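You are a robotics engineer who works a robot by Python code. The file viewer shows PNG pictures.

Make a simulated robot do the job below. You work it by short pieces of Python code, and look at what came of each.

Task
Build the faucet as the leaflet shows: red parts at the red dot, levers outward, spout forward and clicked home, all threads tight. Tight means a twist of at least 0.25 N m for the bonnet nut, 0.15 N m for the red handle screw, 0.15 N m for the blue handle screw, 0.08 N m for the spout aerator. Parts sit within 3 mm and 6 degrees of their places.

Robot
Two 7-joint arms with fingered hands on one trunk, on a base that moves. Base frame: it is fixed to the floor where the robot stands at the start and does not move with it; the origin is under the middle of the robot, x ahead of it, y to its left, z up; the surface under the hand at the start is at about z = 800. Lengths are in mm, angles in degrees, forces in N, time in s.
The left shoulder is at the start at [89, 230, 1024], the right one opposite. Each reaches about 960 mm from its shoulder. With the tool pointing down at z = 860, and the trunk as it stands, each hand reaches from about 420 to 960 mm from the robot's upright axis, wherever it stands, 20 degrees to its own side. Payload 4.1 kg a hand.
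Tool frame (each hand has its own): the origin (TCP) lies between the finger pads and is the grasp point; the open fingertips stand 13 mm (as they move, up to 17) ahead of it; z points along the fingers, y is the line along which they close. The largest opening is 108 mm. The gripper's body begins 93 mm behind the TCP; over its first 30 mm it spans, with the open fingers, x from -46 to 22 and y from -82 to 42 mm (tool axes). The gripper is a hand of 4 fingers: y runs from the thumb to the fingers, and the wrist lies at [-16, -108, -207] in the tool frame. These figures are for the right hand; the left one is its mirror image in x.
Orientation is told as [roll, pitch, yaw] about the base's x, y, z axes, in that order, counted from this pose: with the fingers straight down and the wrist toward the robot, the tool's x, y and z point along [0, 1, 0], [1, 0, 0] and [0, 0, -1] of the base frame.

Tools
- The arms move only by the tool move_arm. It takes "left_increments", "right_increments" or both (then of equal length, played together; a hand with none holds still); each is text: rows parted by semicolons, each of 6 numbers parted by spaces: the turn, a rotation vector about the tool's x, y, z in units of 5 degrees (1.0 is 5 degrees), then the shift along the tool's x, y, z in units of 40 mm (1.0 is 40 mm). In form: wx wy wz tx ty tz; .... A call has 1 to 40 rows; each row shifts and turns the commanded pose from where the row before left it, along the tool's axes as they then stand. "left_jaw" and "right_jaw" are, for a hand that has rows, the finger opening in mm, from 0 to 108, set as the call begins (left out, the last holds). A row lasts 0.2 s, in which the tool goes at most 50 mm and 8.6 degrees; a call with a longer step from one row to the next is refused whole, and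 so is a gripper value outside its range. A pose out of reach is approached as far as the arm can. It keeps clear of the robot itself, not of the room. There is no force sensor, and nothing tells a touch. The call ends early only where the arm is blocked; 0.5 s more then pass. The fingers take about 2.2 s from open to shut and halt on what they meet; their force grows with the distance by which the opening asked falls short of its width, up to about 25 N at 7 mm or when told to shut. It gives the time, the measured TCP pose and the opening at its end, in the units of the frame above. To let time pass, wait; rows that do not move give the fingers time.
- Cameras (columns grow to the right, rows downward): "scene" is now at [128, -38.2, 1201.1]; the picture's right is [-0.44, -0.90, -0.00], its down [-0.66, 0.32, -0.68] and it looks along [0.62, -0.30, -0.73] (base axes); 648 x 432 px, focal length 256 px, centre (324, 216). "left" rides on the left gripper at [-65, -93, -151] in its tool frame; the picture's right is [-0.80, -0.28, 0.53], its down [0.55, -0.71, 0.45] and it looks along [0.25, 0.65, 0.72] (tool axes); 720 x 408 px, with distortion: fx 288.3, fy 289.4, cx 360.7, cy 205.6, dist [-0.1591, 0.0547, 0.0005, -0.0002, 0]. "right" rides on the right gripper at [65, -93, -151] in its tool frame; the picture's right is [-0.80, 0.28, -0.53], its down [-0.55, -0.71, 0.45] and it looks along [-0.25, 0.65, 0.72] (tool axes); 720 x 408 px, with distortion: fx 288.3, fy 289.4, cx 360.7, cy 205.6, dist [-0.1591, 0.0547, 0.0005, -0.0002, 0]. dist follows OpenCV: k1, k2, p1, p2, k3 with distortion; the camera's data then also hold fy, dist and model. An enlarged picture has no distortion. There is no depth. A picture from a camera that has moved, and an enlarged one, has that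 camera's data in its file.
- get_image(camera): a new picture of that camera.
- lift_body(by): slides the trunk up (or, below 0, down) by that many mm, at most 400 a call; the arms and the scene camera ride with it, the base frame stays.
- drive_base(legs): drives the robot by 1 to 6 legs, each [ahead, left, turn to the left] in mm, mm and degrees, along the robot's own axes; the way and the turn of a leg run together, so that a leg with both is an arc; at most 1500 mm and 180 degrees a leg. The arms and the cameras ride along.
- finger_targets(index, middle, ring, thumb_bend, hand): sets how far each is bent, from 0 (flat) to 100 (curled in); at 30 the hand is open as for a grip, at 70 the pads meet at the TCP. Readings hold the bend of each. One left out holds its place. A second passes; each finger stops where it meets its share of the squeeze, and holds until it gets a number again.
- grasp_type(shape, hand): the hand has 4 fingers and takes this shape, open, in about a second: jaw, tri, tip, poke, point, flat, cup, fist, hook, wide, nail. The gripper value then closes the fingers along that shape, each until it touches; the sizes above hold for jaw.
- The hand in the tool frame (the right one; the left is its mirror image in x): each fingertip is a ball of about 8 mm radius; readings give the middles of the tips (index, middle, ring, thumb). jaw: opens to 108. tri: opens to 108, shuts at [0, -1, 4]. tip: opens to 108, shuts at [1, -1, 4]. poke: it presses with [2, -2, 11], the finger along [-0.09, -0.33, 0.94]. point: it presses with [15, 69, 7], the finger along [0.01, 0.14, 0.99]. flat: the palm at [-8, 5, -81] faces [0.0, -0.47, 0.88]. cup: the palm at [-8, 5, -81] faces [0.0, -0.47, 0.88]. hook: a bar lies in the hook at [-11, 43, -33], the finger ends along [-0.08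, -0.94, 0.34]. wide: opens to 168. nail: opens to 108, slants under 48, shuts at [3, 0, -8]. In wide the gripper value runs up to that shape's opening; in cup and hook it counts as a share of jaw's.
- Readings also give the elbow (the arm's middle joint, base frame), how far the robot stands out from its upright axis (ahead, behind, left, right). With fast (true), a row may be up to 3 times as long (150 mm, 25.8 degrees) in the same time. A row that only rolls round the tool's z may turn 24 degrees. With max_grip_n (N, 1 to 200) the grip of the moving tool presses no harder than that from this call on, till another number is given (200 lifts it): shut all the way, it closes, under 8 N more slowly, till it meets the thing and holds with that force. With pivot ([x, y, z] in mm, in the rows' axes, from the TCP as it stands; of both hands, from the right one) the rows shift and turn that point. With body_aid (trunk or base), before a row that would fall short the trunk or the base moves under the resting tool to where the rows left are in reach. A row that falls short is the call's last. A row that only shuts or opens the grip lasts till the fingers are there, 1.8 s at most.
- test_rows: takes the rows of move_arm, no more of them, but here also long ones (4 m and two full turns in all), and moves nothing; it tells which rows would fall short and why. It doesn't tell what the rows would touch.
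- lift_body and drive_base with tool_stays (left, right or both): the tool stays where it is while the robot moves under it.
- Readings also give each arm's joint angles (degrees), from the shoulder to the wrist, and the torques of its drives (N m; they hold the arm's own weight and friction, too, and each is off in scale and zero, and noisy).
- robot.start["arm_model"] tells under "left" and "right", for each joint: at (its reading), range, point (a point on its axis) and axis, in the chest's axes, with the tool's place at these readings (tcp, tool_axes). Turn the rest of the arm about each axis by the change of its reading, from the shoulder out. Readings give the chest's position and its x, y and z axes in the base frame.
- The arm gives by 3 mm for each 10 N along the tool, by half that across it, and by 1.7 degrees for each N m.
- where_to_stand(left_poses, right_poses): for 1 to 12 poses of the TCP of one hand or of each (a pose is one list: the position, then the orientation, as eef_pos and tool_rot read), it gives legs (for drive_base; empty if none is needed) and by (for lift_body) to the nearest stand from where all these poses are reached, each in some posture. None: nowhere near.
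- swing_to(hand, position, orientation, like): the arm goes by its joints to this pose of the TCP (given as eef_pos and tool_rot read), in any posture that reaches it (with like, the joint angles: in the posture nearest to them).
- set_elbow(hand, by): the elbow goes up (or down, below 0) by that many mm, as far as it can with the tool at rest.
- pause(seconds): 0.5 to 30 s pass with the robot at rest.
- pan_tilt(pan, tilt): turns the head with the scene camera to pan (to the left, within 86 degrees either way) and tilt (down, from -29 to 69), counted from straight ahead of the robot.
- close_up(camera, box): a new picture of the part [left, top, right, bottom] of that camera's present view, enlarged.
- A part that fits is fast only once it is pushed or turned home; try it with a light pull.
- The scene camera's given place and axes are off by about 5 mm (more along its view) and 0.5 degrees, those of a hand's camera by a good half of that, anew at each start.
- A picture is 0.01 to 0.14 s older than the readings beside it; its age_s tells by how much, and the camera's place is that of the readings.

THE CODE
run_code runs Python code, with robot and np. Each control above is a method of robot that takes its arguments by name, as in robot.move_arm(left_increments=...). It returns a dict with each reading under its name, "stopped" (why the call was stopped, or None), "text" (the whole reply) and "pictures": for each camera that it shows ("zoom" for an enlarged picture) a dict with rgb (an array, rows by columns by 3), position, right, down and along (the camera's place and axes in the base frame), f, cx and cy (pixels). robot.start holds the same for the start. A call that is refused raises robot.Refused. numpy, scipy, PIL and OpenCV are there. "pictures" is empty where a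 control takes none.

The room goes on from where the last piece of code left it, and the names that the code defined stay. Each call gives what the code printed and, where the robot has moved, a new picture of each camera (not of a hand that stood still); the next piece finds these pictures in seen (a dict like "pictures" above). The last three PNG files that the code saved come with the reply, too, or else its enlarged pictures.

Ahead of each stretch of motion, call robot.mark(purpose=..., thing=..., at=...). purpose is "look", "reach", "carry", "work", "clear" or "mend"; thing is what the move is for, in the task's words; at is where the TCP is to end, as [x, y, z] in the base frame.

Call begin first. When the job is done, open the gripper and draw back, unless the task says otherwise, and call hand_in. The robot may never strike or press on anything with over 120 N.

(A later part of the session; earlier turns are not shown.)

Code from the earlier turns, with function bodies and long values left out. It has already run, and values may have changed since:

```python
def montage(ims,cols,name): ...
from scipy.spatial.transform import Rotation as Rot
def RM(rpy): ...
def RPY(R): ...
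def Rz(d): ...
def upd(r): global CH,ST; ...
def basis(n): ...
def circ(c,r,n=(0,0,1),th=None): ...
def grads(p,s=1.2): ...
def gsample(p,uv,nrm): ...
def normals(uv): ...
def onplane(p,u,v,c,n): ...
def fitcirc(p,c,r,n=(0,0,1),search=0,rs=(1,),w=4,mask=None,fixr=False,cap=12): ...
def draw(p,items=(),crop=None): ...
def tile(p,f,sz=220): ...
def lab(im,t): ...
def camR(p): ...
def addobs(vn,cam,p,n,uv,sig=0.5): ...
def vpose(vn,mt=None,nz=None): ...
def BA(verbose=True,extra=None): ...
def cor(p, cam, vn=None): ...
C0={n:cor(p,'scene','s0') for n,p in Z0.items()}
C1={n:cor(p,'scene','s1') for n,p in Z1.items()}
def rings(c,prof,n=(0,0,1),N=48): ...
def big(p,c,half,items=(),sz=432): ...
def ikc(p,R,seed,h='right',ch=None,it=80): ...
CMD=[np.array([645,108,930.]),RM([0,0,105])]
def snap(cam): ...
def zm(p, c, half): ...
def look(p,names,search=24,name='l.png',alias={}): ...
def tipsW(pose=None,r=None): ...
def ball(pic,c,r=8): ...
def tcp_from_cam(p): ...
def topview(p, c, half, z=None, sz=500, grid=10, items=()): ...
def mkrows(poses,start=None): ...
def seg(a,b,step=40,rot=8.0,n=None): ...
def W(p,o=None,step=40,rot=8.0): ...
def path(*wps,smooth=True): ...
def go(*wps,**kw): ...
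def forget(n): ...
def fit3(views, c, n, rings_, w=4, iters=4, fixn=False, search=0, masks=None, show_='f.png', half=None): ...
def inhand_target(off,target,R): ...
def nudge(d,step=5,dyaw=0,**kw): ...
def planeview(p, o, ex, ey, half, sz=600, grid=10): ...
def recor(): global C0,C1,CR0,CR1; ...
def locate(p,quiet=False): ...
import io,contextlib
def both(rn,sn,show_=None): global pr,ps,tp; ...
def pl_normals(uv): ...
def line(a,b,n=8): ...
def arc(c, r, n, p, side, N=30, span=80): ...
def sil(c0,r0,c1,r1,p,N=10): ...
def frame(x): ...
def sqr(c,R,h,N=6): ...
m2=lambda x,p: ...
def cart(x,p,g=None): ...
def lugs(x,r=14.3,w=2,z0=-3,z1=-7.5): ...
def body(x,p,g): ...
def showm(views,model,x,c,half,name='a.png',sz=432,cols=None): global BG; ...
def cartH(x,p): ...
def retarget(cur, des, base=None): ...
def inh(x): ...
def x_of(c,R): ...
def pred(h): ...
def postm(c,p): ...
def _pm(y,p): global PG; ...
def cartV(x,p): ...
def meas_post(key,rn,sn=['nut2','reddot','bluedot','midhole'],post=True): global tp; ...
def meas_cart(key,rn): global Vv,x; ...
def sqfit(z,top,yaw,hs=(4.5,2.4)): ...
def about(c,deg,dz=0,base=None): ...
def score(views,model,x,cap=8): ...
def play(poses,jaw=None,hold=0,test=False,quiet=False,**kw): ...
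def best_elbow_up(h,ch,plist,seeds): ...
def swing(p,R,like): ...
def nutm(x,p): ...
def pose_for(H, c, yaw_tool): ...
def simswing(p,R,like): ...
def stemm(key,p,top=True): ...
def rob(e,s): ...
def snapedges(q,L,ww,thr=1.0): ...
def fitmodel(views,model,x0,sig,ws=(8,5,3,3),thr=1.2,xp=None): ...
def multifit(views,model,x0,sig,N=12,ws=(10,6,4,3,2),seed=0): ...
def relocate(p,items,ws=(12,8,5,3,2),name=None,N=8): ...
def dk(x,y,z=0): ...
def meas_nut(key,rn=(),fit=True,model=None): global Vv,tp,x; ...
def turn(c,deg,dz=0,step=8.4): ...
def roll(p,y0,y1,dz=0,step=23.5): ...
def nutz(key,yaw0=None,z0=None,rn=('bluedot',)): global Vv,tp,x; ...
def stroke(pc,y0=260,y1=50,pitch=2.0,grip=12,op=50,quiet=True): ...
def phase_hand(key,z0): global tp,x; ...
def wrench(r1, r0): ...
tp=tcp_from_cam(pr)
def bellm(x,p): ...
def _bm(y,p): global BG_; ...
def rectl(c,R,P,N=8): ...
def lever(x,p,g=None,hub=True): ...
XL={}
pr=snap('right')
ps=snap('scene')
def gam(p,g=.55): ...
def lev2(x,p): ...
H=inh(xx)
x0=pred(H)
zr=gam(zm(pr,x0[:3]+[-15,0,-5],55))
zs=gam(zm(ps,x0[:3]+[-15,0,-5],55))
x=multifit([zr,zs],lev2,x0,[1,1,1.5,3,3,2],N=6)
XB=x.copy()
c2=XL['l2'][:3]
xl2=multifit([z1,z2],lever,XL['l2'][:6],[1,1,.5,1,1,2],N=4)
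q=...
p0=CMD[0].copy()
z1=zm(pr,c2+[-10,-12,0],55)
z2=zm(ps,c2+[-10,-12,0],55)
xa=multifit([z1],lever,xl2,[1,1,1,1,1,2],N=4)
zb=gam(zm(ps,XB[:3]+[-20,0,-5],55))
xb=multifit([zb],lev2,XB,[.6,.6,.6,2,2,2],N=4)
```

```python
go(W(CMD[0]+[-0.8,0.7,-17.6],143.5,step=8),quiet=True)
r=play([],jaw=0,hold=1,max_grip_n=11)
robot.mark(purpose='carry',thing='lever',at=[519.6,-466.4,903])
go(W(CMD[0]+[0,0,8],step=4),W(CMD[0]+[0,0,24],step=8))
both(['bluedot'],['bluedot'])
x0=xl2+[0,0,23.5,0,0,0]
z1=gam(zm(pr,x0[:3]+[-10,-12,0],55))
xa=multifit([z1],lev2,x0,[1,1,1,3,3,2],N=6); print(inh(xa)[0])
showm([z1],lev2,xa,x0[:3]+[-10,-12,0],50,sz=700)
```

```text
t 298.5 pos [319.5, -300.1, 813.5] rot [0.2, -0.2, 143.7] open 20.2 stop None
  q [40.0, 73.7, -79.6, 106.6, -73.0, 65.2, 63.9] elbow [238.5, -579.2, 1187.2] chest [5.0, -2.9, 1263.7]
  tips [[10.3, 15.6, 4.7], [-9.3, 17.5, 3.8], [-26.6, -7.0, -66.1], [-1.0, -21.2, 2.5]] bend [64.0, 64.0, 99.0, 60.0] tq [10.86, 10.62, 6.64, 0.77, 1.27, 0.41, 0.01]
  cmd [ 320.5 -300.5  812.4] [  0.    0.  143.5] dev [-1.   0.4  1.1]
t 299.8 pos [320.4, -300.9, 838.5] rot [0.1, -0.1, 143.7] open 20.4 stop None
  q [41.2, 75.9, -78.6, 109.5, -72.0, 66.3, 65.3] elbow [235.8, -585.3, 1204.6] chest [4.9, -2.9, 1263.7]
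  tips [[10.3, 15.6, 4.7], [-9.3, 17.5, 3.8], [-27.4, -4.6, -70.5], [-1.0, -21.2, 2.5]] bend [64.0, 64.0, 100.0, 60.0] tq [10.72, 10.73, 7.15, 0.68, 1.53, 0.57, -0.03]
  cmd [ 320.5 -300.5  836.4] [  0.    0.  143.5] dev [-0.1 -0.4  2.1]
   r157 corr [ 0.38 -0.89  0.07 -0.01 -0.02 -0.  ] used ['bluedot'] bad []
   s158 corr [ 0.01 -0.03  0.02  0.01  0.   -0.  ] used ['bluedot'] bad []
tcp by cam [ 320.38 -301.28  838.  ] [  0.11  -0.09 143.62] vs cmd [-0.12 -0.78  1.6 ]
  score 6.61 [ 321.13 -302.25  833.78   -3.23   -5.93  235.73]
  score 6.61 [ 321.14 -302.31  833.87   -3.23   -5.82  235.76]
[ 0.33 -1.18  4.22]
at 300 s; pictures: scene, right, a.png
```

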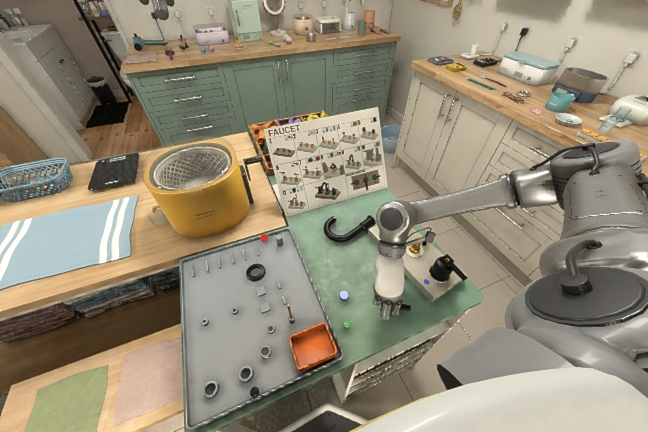

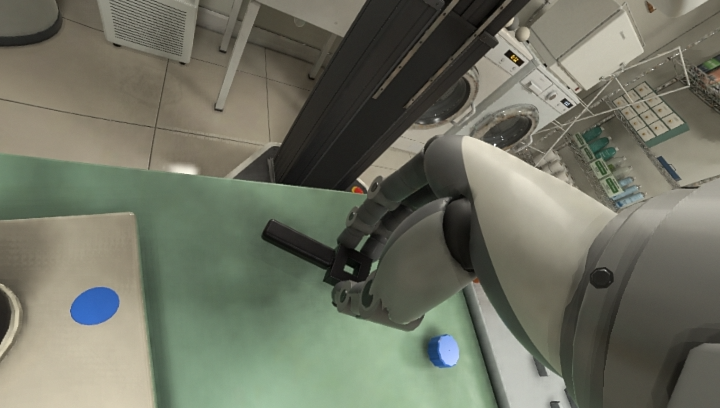

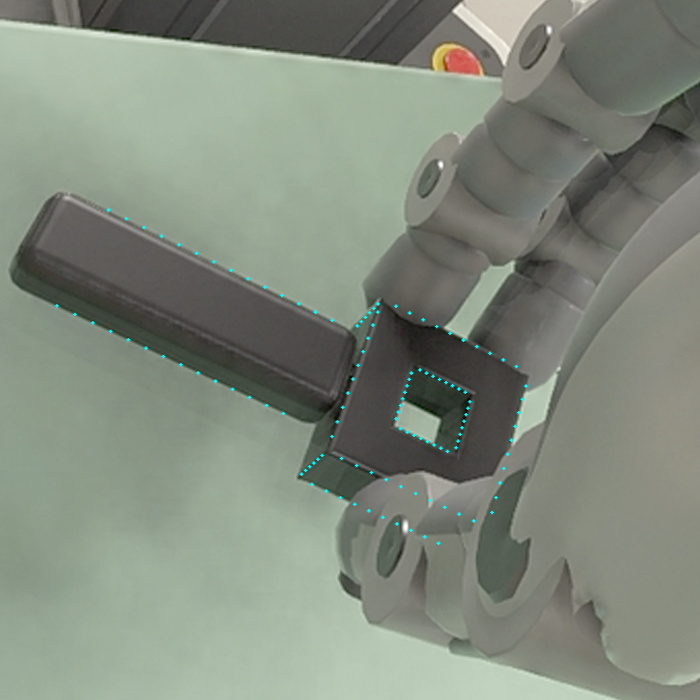

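```python
xe=np.array([321.2,-302.9,834.2,-2.0,-3.3,236.0]); cur=frame(xe)
des=frame([519.63,-466.4,920,0,0,5.7])
pT,RT=retarget(cur,des); print(pT,RPY(RT))
pts=np.array([CMD[0],CMD[0]+[8,-6,36],[370,-340,915],[450,-405,935],pT+[-14,12,11],pT+[0,0,4],pT])
def spline(pts,n):
    from scipy.interpolate import PchipInterpolator
    pts=np.array(pts,float); s=np.r_[0,np.cumsum(np.linalg.norm(np.diff(pts,axis=0),axis=1))]; f=PchipInterpolator(s/s[-1],pts)
    u=np.linspace(0,1,n+1)[1:]; u=.35*u+.65*(3*u*u-2*u**3); return f(u)
def flow(pts,RT,n,f0=0.0,f1=1.0,dy=None):
    # smooth path from CMD through pts; the turn is spread evenly between the shares f0 and f1 of the rows; dy = turn about z (signed)
    Pp=spline([CMD[0]]+list(pts),n); Ra=CMD[1]; out=[]
    if dy is None: dy=(RPY(RT)[2]-RPY(Ra)[2]+180)%360-180
    rv=Rot.from_matrix((Rz(dy)@Ra).T@RT).as_rotvec()
    for k,p in enumerate(Pp):
        s=np.clip(((k+1)/n-f0)/(f1-f0),0,1); out.append((p,Rz(dy*s)@Ra@Rot.from_rotvec(rv*s).as_matrix()))
    A=[tuple(CMD)]+out
    print('max step',max(np.linalg.norm(b[0]-a[0]) for a,b in zip(A,A[1:])).round(1),'max rot',np.degrees(max(Rot.from_matrix(a[1].T@b[1]).magnitude() for a,b in zip(A,A[1:]))).round(2))
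    return out
P=flow(pts[1:],RT,18,0,.9)
play(P,test=True)
play(P)
both(['bluedot','midhole','guidehole','reddot'],['bluedot','midhole','guidehole','reddot'])
x0=np.array([519.63,-466.4,920,0,0,5.7])
zr=gam(zm(pr,x0[:3]+[15,0,-5],55)); zs=gam(zm(ps,x0[:3]+[15,0,-5],55))
x=multifit([zr,zs],lev2,x0,[1.5,1.5,1.5,3,3,3],N=8); print(inh(x)[0])
showm([zr,zs],lev2,x,x0[:3]+[15,0,-5],50,sz=700)
```

```text
[ 518.09 -468.49  922.08] [  3.84   0.35 -86.79]
max step 23.4 max rot 8.01
every row is in reach
right fingertips at the last pose, as now bent (base frame): [[530.0, -483.0, 918.0], [511.0, -486.0, 918.0], [485.0, -466.0, 991.0], [516.0, -448.0, 919.0]]
t 303.9 pos [518.7, -469.3, 922.1] rot [3.8, 0.5, -86.7] open 20.1 stop None
  q [68.3, 79.6, -88.1, 106.4, -121.9, 87.0, -43.0] elbow [282.4, -567.0, 1304.3] chest [4.8, -1.6, 1265.9]
  tips [[8.7, 14.6, 5.5], [-10.3, 16.8, 4.2], [-27.4, -4.6, -70.5], [-1.0, -21.2, 2.5]] bend [64.0, 63.0, 100.0, 60.0] tq [14.16, 8.72, 8.44, -1.83, 0.14, 0.54, 0.03]
  cmd [ 518.09 -468.49  922.08] [  3.84   0.35 -86.79] dev [ 0.61 -0.81  0.02]
   r159 corr [ 0.35  0.6   0.04 -0.01 -0.03 -0.03] used ['midhole', 'reddot'] bad []
   s160 corr [ 0.05 -0.04  0.    0.   -0.   -0.01] used ['bluedot', 'midhole', 'guidehole', 'reddot'] bad []
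tcp by cam [ 519.66 -468.6   921.74] [  3.68   0.53 -86.69] vs cmd [ 1.57 -0.11 -0.34]
  score 5.50 [ 520.47 -466.28  919.32    0.85   -1.51    5.33]
  score 5.47 [ 520.48 -466.25  919.35    0.8    -1.59    5.35]
[ 0.79 -2.25  2.5 ]
at 304 s; pictures: scene, right, a.png
```

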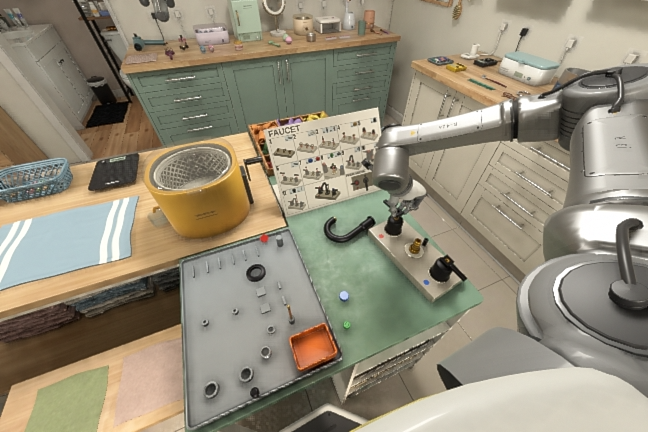

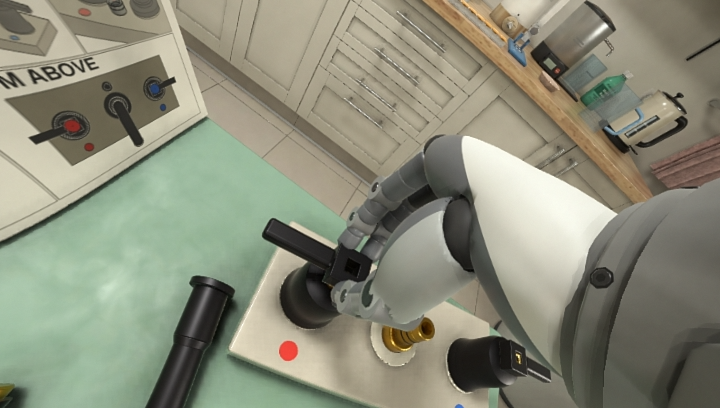

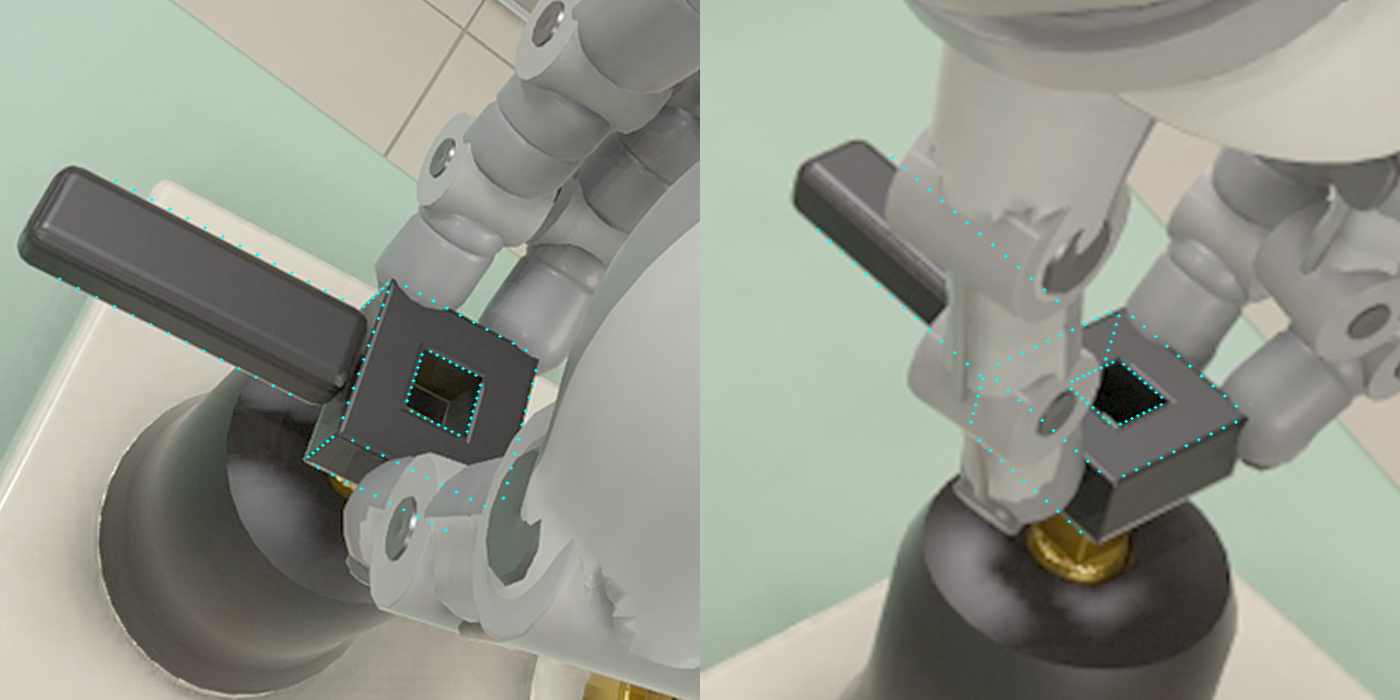

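```python
SPV={}
SPV['r1']=zm(pr,[580,-440,812],50); SPV['r1b']=zm(pr,[590,-380,812],60); SPV['s1']=zm(ps,[625,-370,812],110); SPV['s1b']=zm(ps,[580,-440,812],45); SPV['s1t']=zm(ps,[680,-340,812],45)
zq=gam(zm(ps,[519.63,-466.4,895],24))
def stemm(y,p):
    c=np.r_[y[:2],890.3]; R=Rz(y[2]); L=[arc(np.r_[y[:2],889.2],7.7,(0,0,1),p,1,20,80)]
    for a,b in ((-1,1),(-1,-1),(1,1)): L.append(line(c+R@[4.5*a,4.5*b,1],c+R@[4.5*a,4.5*b,6],5))
    return L
y=fitmodel([zq],stemm,[519.63,-466.4,5.7],[.7,.7,3],ws=(8,5,3))
montage([big(zq,[519.63,-466.4,895],20,[np.concatenate(stemm(y,zq))],600)['img'],gam(SPV['s1'],.7)['rgb']],2,'a.png')
```

```text
fit [ 519.29 -466.65    5.6 ] inl 30 of 32
at 304 s; pictures: a.png
```

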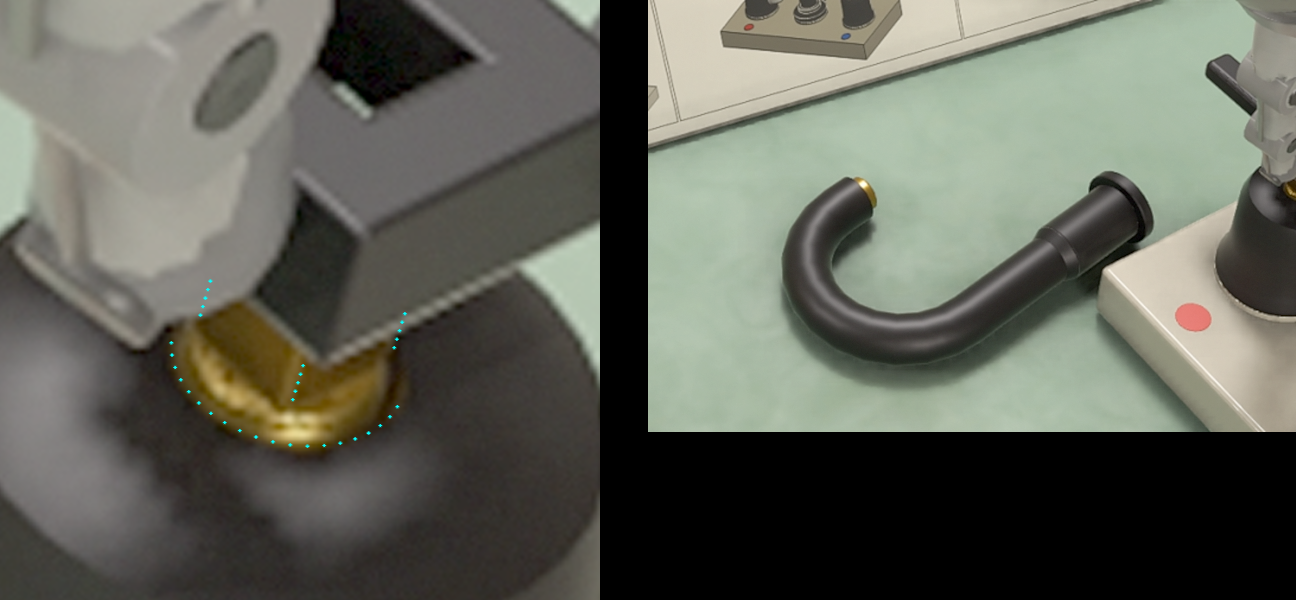

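```python
cur=frame(x); H=inh(x)
a=retarget(cur,frame([519.5,-466.5,915.5,0,0,5.7])); b=retarget(cur,frame([519.5,-466.5,909.3,0,0,5.7]))
go(W(a[0],a[1],step=2.5),W(b[0],b[1],step=2.5))
def chk(H,off=(15,0,-5),mdl=lev2,half=55,sig=[1,1,1.5,3,3,2],sz=700):
    global zr,zs
    both(['bluedot','midhole','guidehole','reddot'],['bluedot','midhole','guidehole','reddot'])
    x0=pred(H); print('pred',x0)
    zr=gam(zm(pr,x0[:3]+off,half)); zs=gam(zm(ps,x0[:3]+off,half))
    x=multifit([zr,zs],mdl,x0,sig,N=6); print('inh',inh(x)[0])
    showm([zr,zs],mdl,x,x0[:3]+off,half*.85,sz=sz); return x
x=chk(H)
```

```text
t 305.4 pos [517.6, -468.5, 911.4] rot [4.5, -0.9, -86.4] open 19.5 stop None
  q [67.5, 78.5, -88.6, 107.0, -124.4, 87.4, -40.8] elbow [287.6, -562.7, 1297.8] chest [4.9, -1.5, 1265.9]
  tips [[8.7, 14.6, 5.5], [-8.8, 17.4, 5.7], [-27.4, -4.6, -70.5], [-1.0, -21.2, 2.5]] bend [64.0, 63.0, 100.0, 61.0] tq [13.81, 8.91, 8.02, -1.53, 0.38, 0.73, -0.04]
  cmd [ 517.09 -468.66  912.09] [  4.61  -1.2  -86.42] dev [ 0.51  0.16 -0.69]
   r161 corr [ 0.57 -0.04 -0.35  0.01 -0.06 -0.06] used ['midhole', 'reddot'] bad []
   s162 corr [ 0.02  0.   -0.04  0.   -0.    0.  ] used ['bluedot', 'midhole', 'guidehole', 'reddot'] bad []
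tcp by cam [ 518.29 -467.95  912.18] [  4.52  -1.09 -86.35] vs cmd [1.2  0.71 0.1 ]
pred [ 519.13 -465.68  909.71   -0.09    0.05    5.66]
  score 5.50 [ 519.2  -465.91  909.48   -1.52   -0.83    5.87]
  score 5.50 [ 519.19 -465.91  909.47   -1.56   -0.74    5.9 ]
inh [ 0.83 -2.03  2.74]
at 305 s; pictures: scene, right, a.png
```

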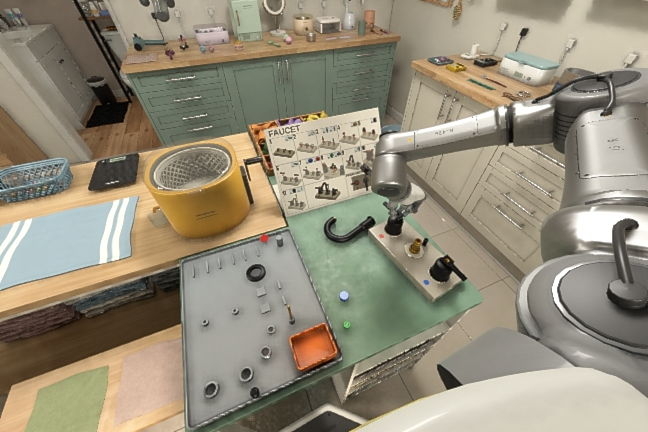

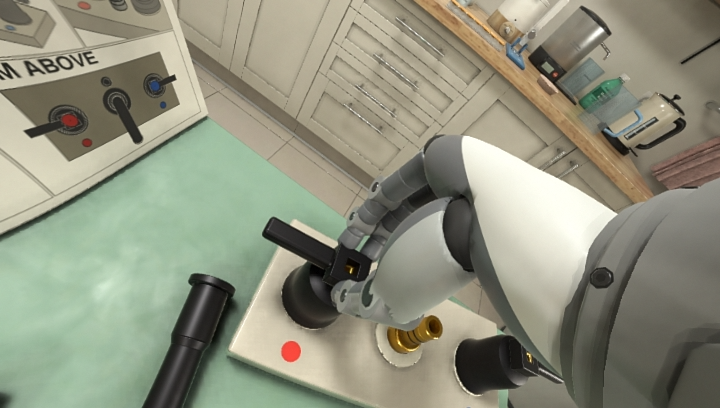

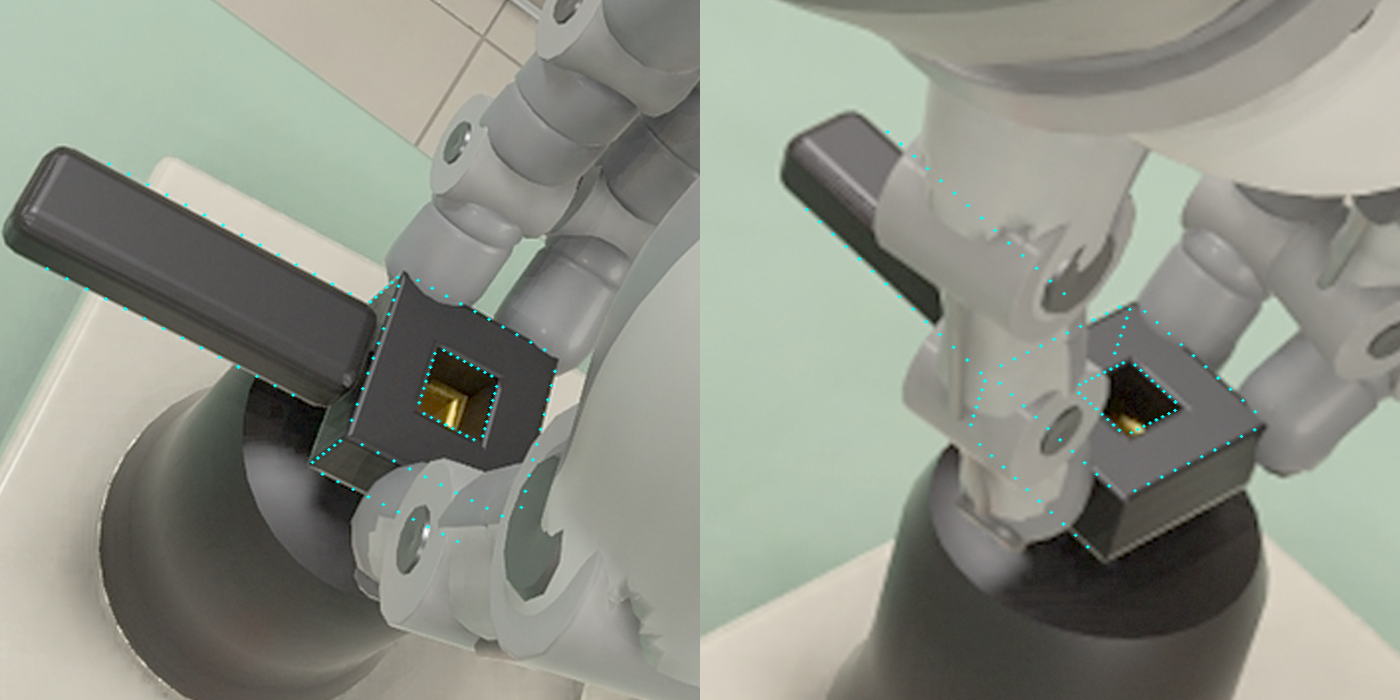

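```python
nudge([0.1,-0.3,-8.3],step=3)
x=chk(H,sz=500)
zz=zm(ps,[677,-82,815],32)
print(zz['position'],C0['redscr']['position'],C1['redscr']['position'])
montage([BG[0]['img'],BG[1]['img'],big(zz,[677,-82,815],30,[],500)['img'],big(C0['redscr'],[677,-82,815],30,[],500)['img'],big(C1['redscr'],[677,-82,815],30,[],500)['img'],big(zm(ps,[396.7,-219.5,810],30),[396.7,-219.5,810],25,[],500)['img']],3,'a.png')
RS=[zz,C0['redscr'],C1['redscr']]
```

```text
t 306.5 pos [519.4, -468.8, 904.1] rot [4.5, -1.2, -86.4] open 19.5 stop None
  q [66.9, 77.9, -88.8, 106.4, -125.0, 87.0, -40.4] elbow [290.0, -562.1, 1290.2] chest [4.5, -1.4, 1265.9]
  tips [[8.7, 14.6, 5.5], [-8.8, 17.4, 5.7], [-27.4, -4.6, -70.5], [-1.0, -21.2, 2.5]] bend [64.0, 63.0, 100.0, 61.0] tq [12.75, 7.19, 7.05, -1.33, 0.74, 0.47, -0.16]
  cmd [ 517.19 -468.96  903.79] [  4.61  -1.2  -86.42] dev [2.21 0.16 0.31]
   r163 corr [-0.19  1.16  0.78 -0.03 -0.01 -0.04] used ['midhole', 'reddot'] bad []
   s164 corr [ 0.01  0.01 -0.   -0.   -0.   -0.01] used ['bluedot', 'midhole', 'guidehole', 'reddot'] bad []
tcp by cam [ 518.34 -468.12  904.56] [  4.55  -1.13 -86.39] vs cmd [1.15 0.83 0.78]
pred [ 519.18 -465.86  902.09   -0.12    0.1     5.63]
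  score 5.66 [ 519.55 -466.06  902.46   -1.64   -0.31    6.23]
  score 5.59 [ 519.57 -465.89  902.37   -1.58   -1.65    5.83]
inh [ 1.17 -2.02  2.16]
[ 134.2   -32.39 1470.21] [ 131.89  -32.14 1197.09] [ 132.97  -32.6  1395.57]
at 306 s; pictures: scene, right, a.png
```

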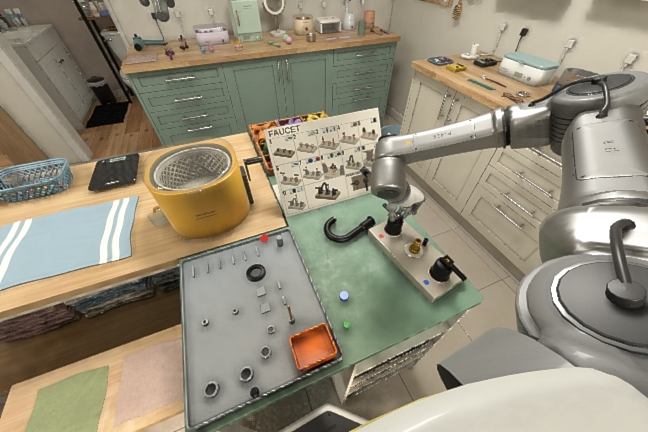

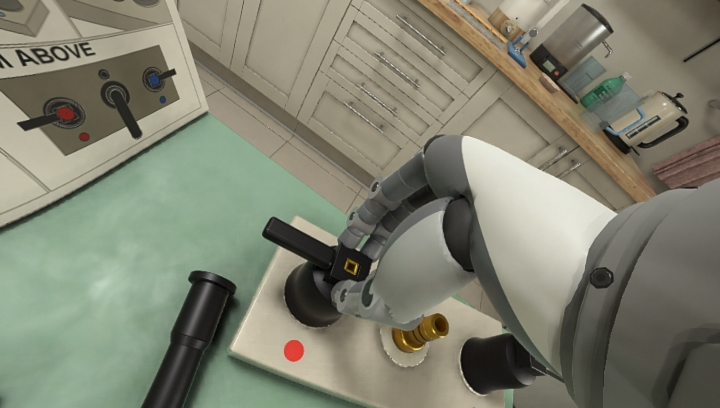

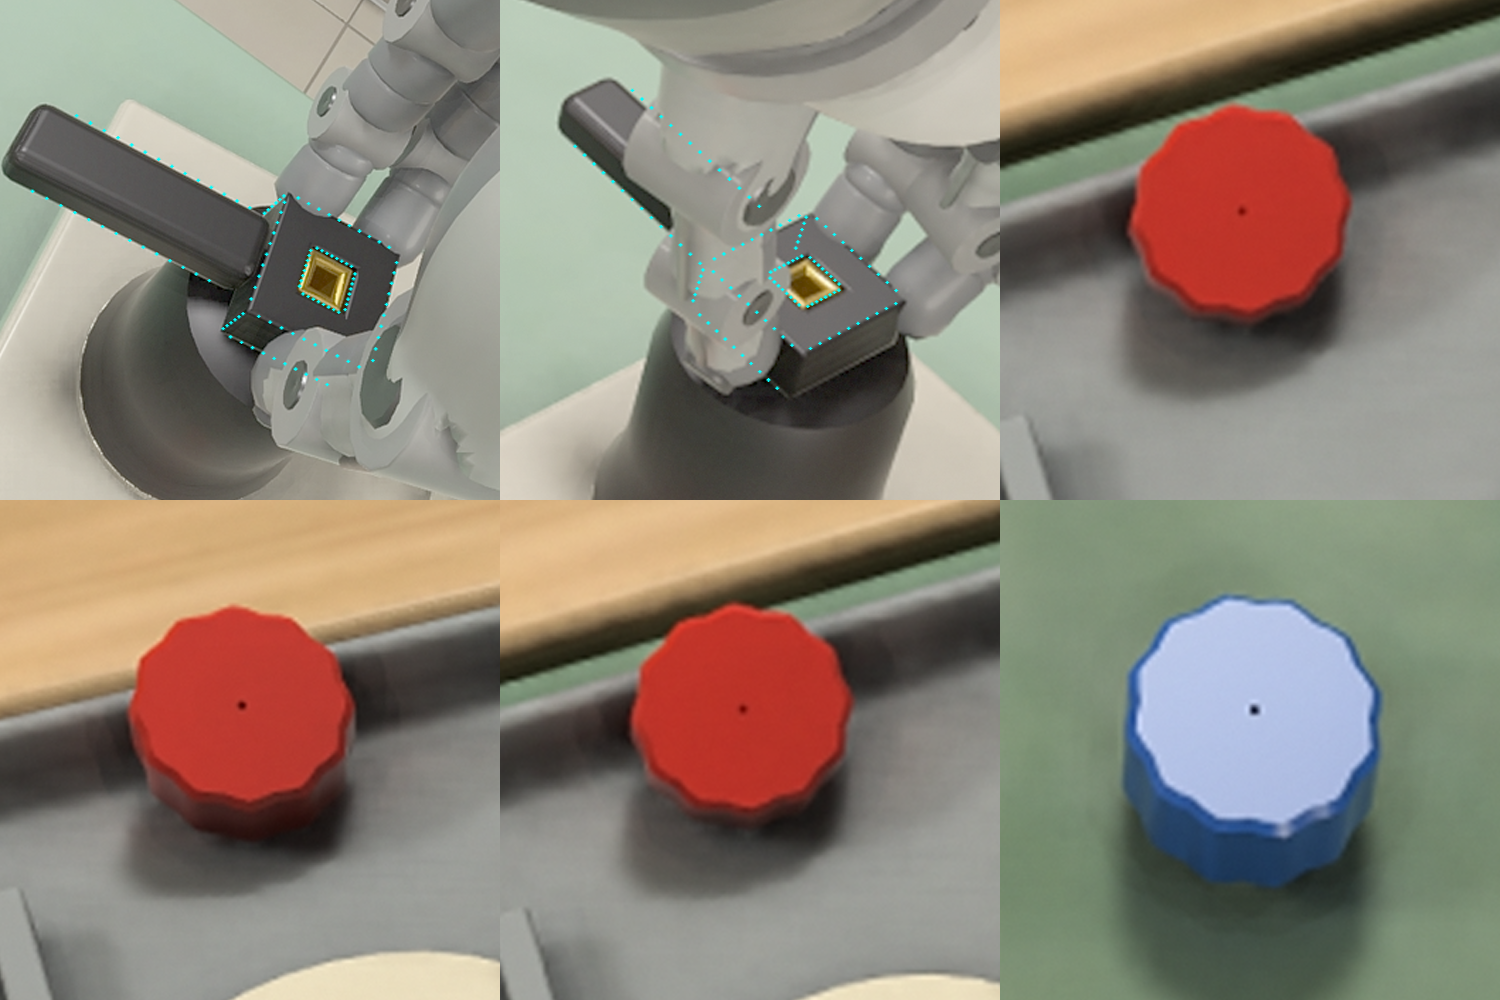

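```python
XR=x.copy()
q=ST['right_joint angles']
for p,y in [([450,-330,925],230),([396.7,-219.5,840],200),([396.7,-219.5,817],200),([350,-400,935],200),([330.5,-485.2,925],200),([330.5,-485.2,915],120),([330.5,-485.2,915],50)]:
    q,ok,mg,E=ikc(np.array(p,float),RM([0,0,y]),q); print(p,y,q.round(0),ok,round(mg),E.round(0))
robot.mark(purpose='clear',thing='lever',at=[517,-468,930])
p0=CMD[0].copy()
play([tuple(CMD)]+path(W(p0+[0,0,10],step=10),W(p0+[-1,2,26],272,step=18)),jaw=42,quiet=True)
robot.mark(purpose='reach',thing='blue handle screw',at=[396.7,-219.5,818])
play(flow([[490,-410,935],[420,-270,900],[397.5,-221,855],[396.7,-219.3,838]],RM([0,0,200]),11,0,.85))
both(['bluedot','midhole','guidehole','reddot'],['bluedot','midhole','guidehole','reddot'])
cb=np.array([396.66,-219.52,818.43])
zr=zm(pr,cb+[0,0,-8],30); zs=zm(ps,cb+[0,0,-8],30)
showm([zr,zs],lambda x,p:[circ(cb,13),cb[None]],None,cb+[0,0,-8],28,sz=700)
```

```text
[450, -330, 925] 230 [  84.   62. -108.  103.  -86.   92.    5.] True 23 [ 384. -481. 1319.]
[396.7, -219.5, 840] 200 [  70.   49. -101.   98.  -77.   83.   38.] True 32 [ 410. -441. 1216.]
[396.7, -219.5, 817] 200 [  68.   48. -101.   95.  -79.   83.   37.] True 32 [ 408. -437. 1198.]
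[350, -400, 935] 200 [ 70.  82. -98. 112. -81.  91.  21.] True 24 [ 271. -573. 1312.]
[330.5, -485.2, 925] 200 [ 61.  91. -93. 108. -86.  91.   8.] True 24 [ 209. -598. 1320.]
[330.5, -485.2, 915] 120 [ 33. 100. -75.  98. -47.  68.  45.] True 46 [ 134. -615. 1320.]
[330.5, -485.2, 915] 50 [ 13. 115. -77. 124.  18.  17.  37.] True 20 [  79. -599. 1400.]
max step 38.3 max rot 7.7
t 311.2 pos [397.3, -218.3, 838.7] rot [0.0, 0.0, -159.7] open 41.6 stop None
  q [62.8, 49.9, -90.1, 98.6, -82.8, 90.9, 39.8] elbow [390.0, -452.1, 1178.1] chest [5.6, -1.7, 1263.0]
  tips [[10.1, 28.9, 5.2], [-8.6, 29.2, 4.3], [-27.3, -8.5, -58.8], [-3.0, -28.9, 2.5]] bend [54.0, 54.0, 95.0, 55.0] tq [16.56, 6.48, 7.91, 0.41, 1.33, 0.64, -0.05]
  cmd [ 396.7 -219.3  838. ] [   0.    0. -160.] dev [0.6 1.  0.7]
   r165 corr [ 0.73 -0.19 -0.61 -0.01 -0.03 -0.02] used ['bluedot'] bad []
   s166 corr [ 0.02  0.01 -0.05  0.   -0.    0.01] used ['bluedot', 'midhole', 'guidehole', 'reddot'] bad []
tcp by cam [ 397.91 -219.19  838.68] [   0.04   -0.03 -159.67] vs cmd [1.21 0.11 0.68]
at 311 s; pictures: scene, right, a.png
```

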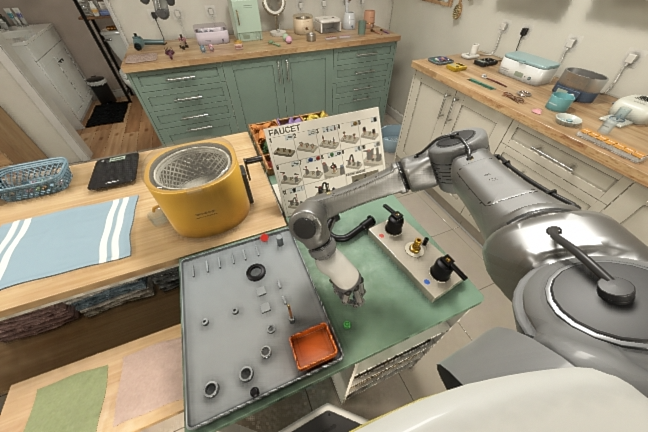

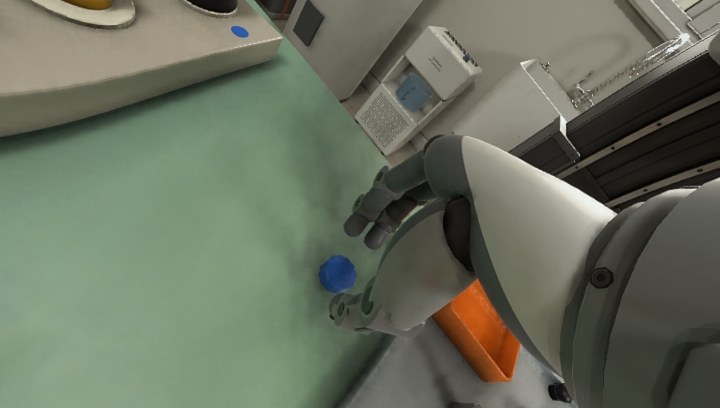

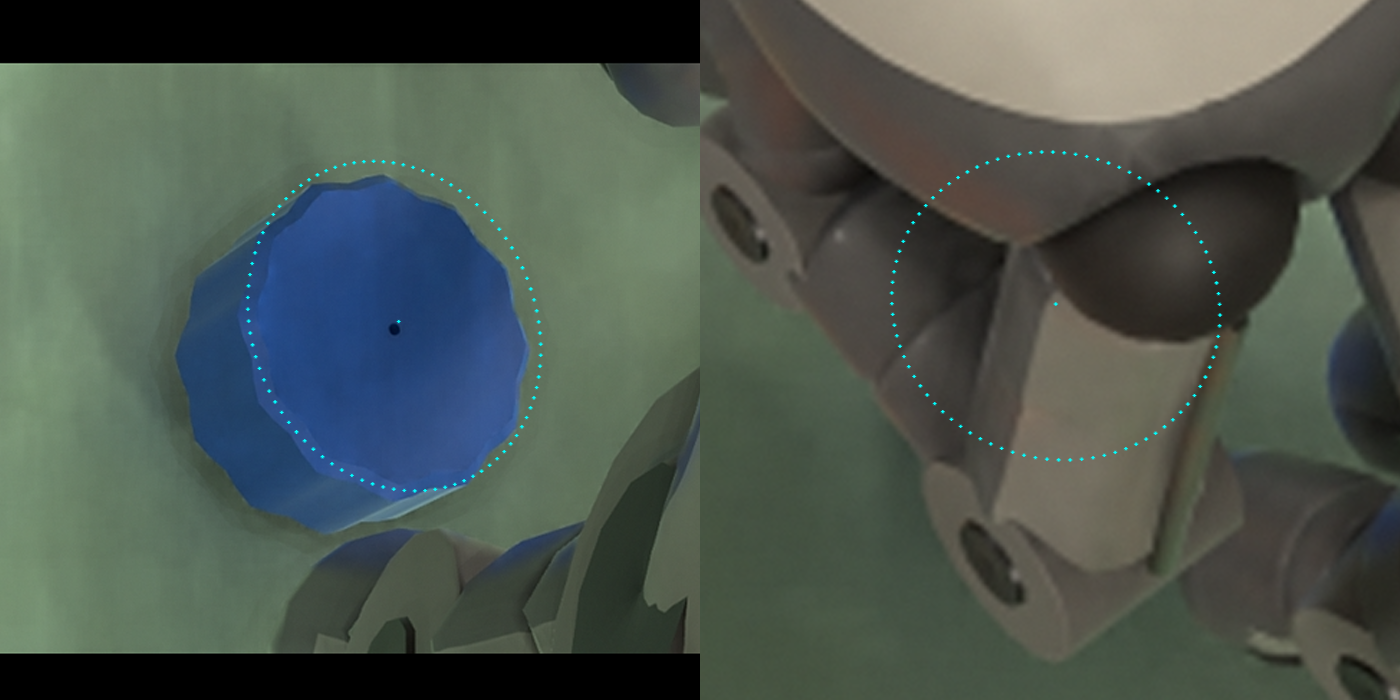

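```python
SG=dict(r=12.55,a=.33,h=12.5,ch=.7)
def lob(c,R,r,a,z,th): 
    rr=r+a*np.cos(12*th); return c+np.stack([rr*np.cos(th),rr*np.sin(th),np.full(len(th),z)],1)@R.T
def screwm(x,p,g=None):
    g=g or SG; c,R=frame(x); v=R.T@(p['position']-c); az=np.arctan2(v[1],v[0]); 
    th=lambda a0,a1,n:az+np.radians(np.linspace(a0,a1,n))
    return [lob(c,R,g['r'],g['a'],-g['ch'],th(100,260,50)) if False else lob(c,R,g['r']-.25,g['a'],-g['ch']*.4,th(100,260,50)),lob(c,R,g['r']-g['ch'],g['a'],0,th(-80,80,40)),lob(c,R,g['r']-.25,g['a'],-g['h'],th(-70,70,40))]
def screwg(x,p): return screwm(x[:6],p,dict(r=x[6],a=x[7],h=x[8],ch=x[9]))
relocate(pr,[]) if False else None
V=[gam(zr,.7),C0['bluescr'],C1['bluescr']]
best=None
for ph in range(0,30,5):
    with contextlib.redirect_stdout(io.StringIO()): y=fitmodel(V[1:],screwg,np.r_[cb,0,0,ph,12.55,.33,12.5,.7],[.5,.5,.5,.3,.3,5,.4,.1,1.5,.2],ws=(8,5,3,2))
    s=score(V[1:],screwg,y); 
    if best is None or s>best[0]: best=(s,y)
print(best); y=best[1]
y2=fitmodel(V[:1],screwg,y,[1,1,1,.2,.2,2,.05,.05,1.5,.1],ws=(12,8,5,3,2))
montage([big(v,cb+[0,0,-5],20,[np.concatenate(screwg(yy,v))],500)['img'] for v,yy in zip(V,(y2,y,y))],3,'a.png')
print(inh(y2[:6])[0])
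```

```text
(np.float64(7.9080151142863055), array([ 396.66, -219.36,  818.4 ,    0.09,   -0.04,   -0.82,   12.18,   -0.16,   12.89,    0.63]))
fit [ 397.82 -219.45  819.06    0.     -0.09   -0.73   12.23   -0.24   13.07    0.67] inl 101 of 122
[ 0.19  0.16 19.62]
at 311 s; pictures: a.png
```

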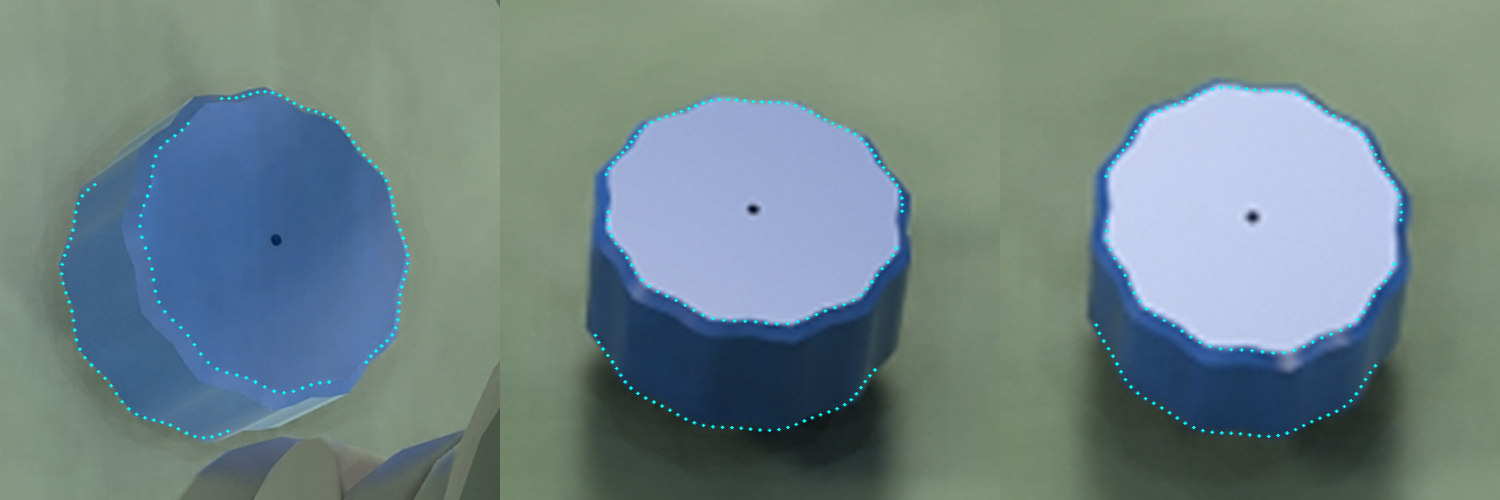

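```python
SG=dict(r=12.3,a=.24,h=12.7,ch=.7)
go(W(CMD[0]+[-0.2,-0.1,-21.2],step=8),quiet=True)
r=play([],jaw=0,hold=1,max_grip_n=7)
robot.mark(purpose='carry',thing='blue handle screw',at=[330.5,-485.2,918])
go(W(CMD[0]+[0,0,8],step=4),W(CMD[0]+[0,0,24],step=8))
both(['bluedot'],['bluedot','midhole'])
x0=np.r_[tp[0]+[0,0,1],0,0,14.3]
zr=gam(zm(pr,x0[:3]+[0,0,-6],28),.7); zs=gam(zm(ps,x0[:3]+[0,0,-6],28),.7)
xa=multifit([zr],screwm,x0,[1,1,.7,3,3,6],N=8); print(inh(xa)[0])
showm([zr,zs],screwm,xa,x0[:3]+[0,0,-6],25,sz=700)
```

```text
t 313.9 pos [396.7, -219.9, 817.8] rot [-0.1, 0.1, -159.7] open 17.1 stop None
  q [61.4, 48.7, -90.8, 96.3, -84.2, 89.6, 38.6] elbow [391.1, -450.2, 1167.8] chest [5.6, -1.6, 1262.9]
  tips [[9.5, 13.7, 4.9], [-9.0, 15.3, 3.4], [-26.9, -7.7, -60.4], [-1.2, -19.1, 2.6]] bend [65.0, 65.0, 96.0, 62.0] tq [16.37, 5.41, 7.59, 0.47, 1.36, 0.69, 0.0]
  cmd [ 396.5 -219.4  816.8] [   0.    0. -160.] dev [ 0.2 -0.5  1. ]
t 315.2 pos [395.7, -218.6, 840.7] rot [0.0, 0.1, -159.7] open 16.7 stop None
  q [62.9, 50.1, -89.9, 98.9, -82.7, 91.0, 39.9] elbow [391.7, -454.6, 1179.0] chest [5.5, -1.5, 1262.9]
  tips [[9.5, 13.7, 4.9], [-9.0, 14.9, 3.6], [-26.4, -5.1, -70.2], [-1.2, -19.1, 2.6]] bend [65.0, 65.0, 100.0, 61.0] tq [16.29, 5.41, 7.7, 0.08, 1.47, 0.76, -0.04]
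  cmd [ 396.5 -219.4  840.8] [   0.    0. -160.] dev [-0.8  0.8 -0.1]
   r167 corr [ 0.46 -0.27 -0.2   0.   -0.02 -0.01] used ['bluedot'] bad []
   s168 corr [ 0.01  0.   -0.    0.   -0.   -0.  ] used ['bluedot', 'midhole'] bad []
tcp by cam [ 397.35 -219.71  841.04] [  -0.03    0.18 -159.6 ] vs cmd [ 0.85 -0.31  0.24]
  score 5.43 [ 398.04 -220.09  842.17   -1.86   -5.05   11.95]
  score 5.40 [ 398.11 -220.09  842.27   -1.99   -5.19   11.82]
[ 0.59 -0.52 -1.13]
at 315 s; pictures: scene, right, a.png
```

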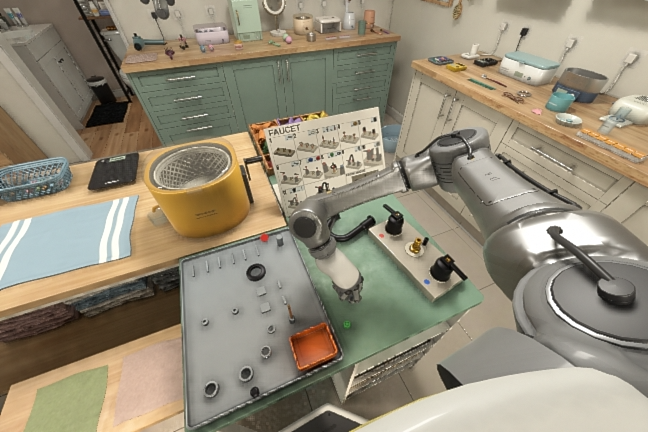

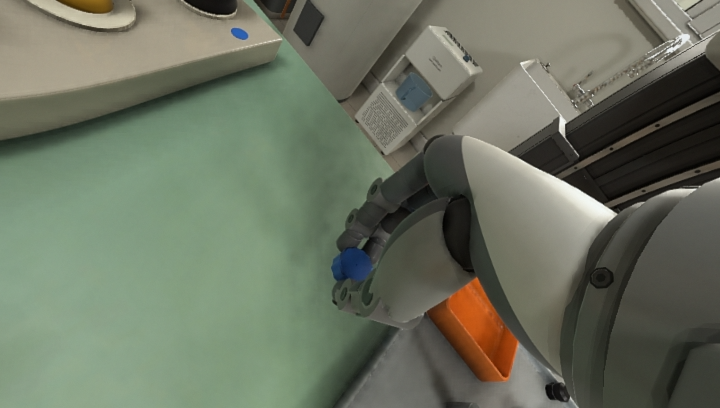

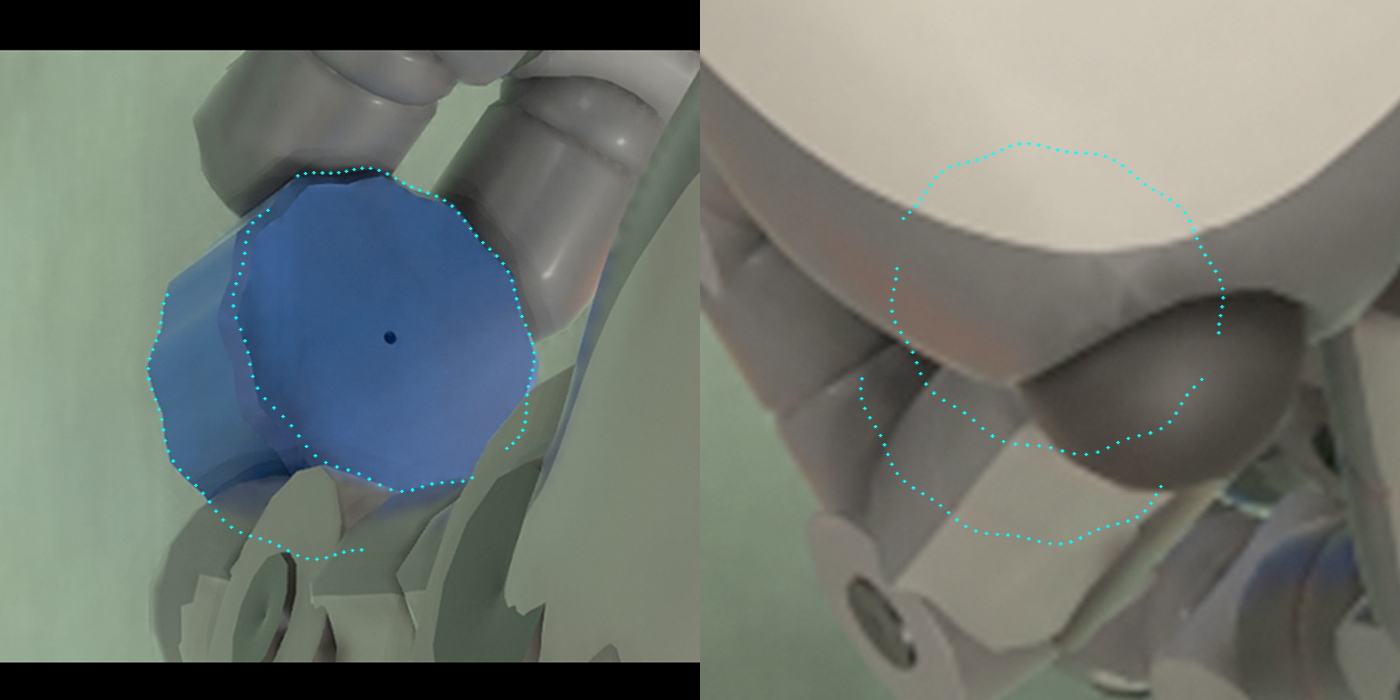

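```python
H=inh(xa)
play(flow([[392,-240,885],[362,-360,932],[333,-470,936],[330.3,-485.0,927]],RM([0,0,200]),12))
both(['bluedot','midhole','guidehole','reddot'],['bluedot','midhole','guidehole','reddot'])
x0=pred(H); print(x0)
zr=gam(zm(pr,x0[:3]+[0,0,-12],32),.7); zs=gam(zm(ps,x0[:3]+[0,0,-12],32),.7)
xa=multifit([zr],screwm,x0,[1,1,.7,3,3,6],N=8); print(inh(xa)[0])
showm([zr,zs],screwm,xa,x0[:3]+[0,0,-12],30,sz=700)
```

```text
max step 37.5 max rot 0.0
t 318.1 pos [329.5, -485.4, 926.6] rot [-0.2, 0.0, -159.8] open 16.2 stop None
  q [59.4, 92.2, -89.4, 109.7, -86.0, 92.3, 8.6] elbow [200.3, -598.6, 1315.3] chest [4.4, -3.3, 1262.0]
  tips [[9.9, 12.6, 4.0], [-10.0, 14.0, 4.4], [-26.4, -5.1, -70.2], [-1.2, -19.1, 2.6]] bend [65.0, 65.0, 100.0, 61.0] tq [9.91, 10.37, 7.24, -1.45, 0.9, 0.83, 0.03]
  cmd [ 330.3 -485.   927. ] [   0.    0. -160.] dev [-0.8 -0.4 -0.4]
   r169 corr [ 1.18 -1.02  0.34  0.03 -0.04 -0.03] used ['bluedot', 'midhole', 'guidehole'] bad []
   s170 corr [ 0.01 -0.01  0.02 -0.   -0.   -0.01] used ['bluedot', 'midhole', 'guidehole', 'reddot'] bad []
tcp by cam [ 330.9  -486.13  927.2 ] [  -0.1     0.09 -159.63] vs cmd [ 0.6  -1.13  0.2 ]
[ 331.59 -486.51  928.33   -1.75   -5.08   11.91]
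  score 5.71 [ 331.43 -486.33  927.68   -1.08   -4.99   11.13]
  score 5.68 [ 331.44 -486.35  927.71   -1.13   -5.     10.53]
[ 0.37 -0.43 -0.48]
at 318 s; pictures: scene, right, a.png
```

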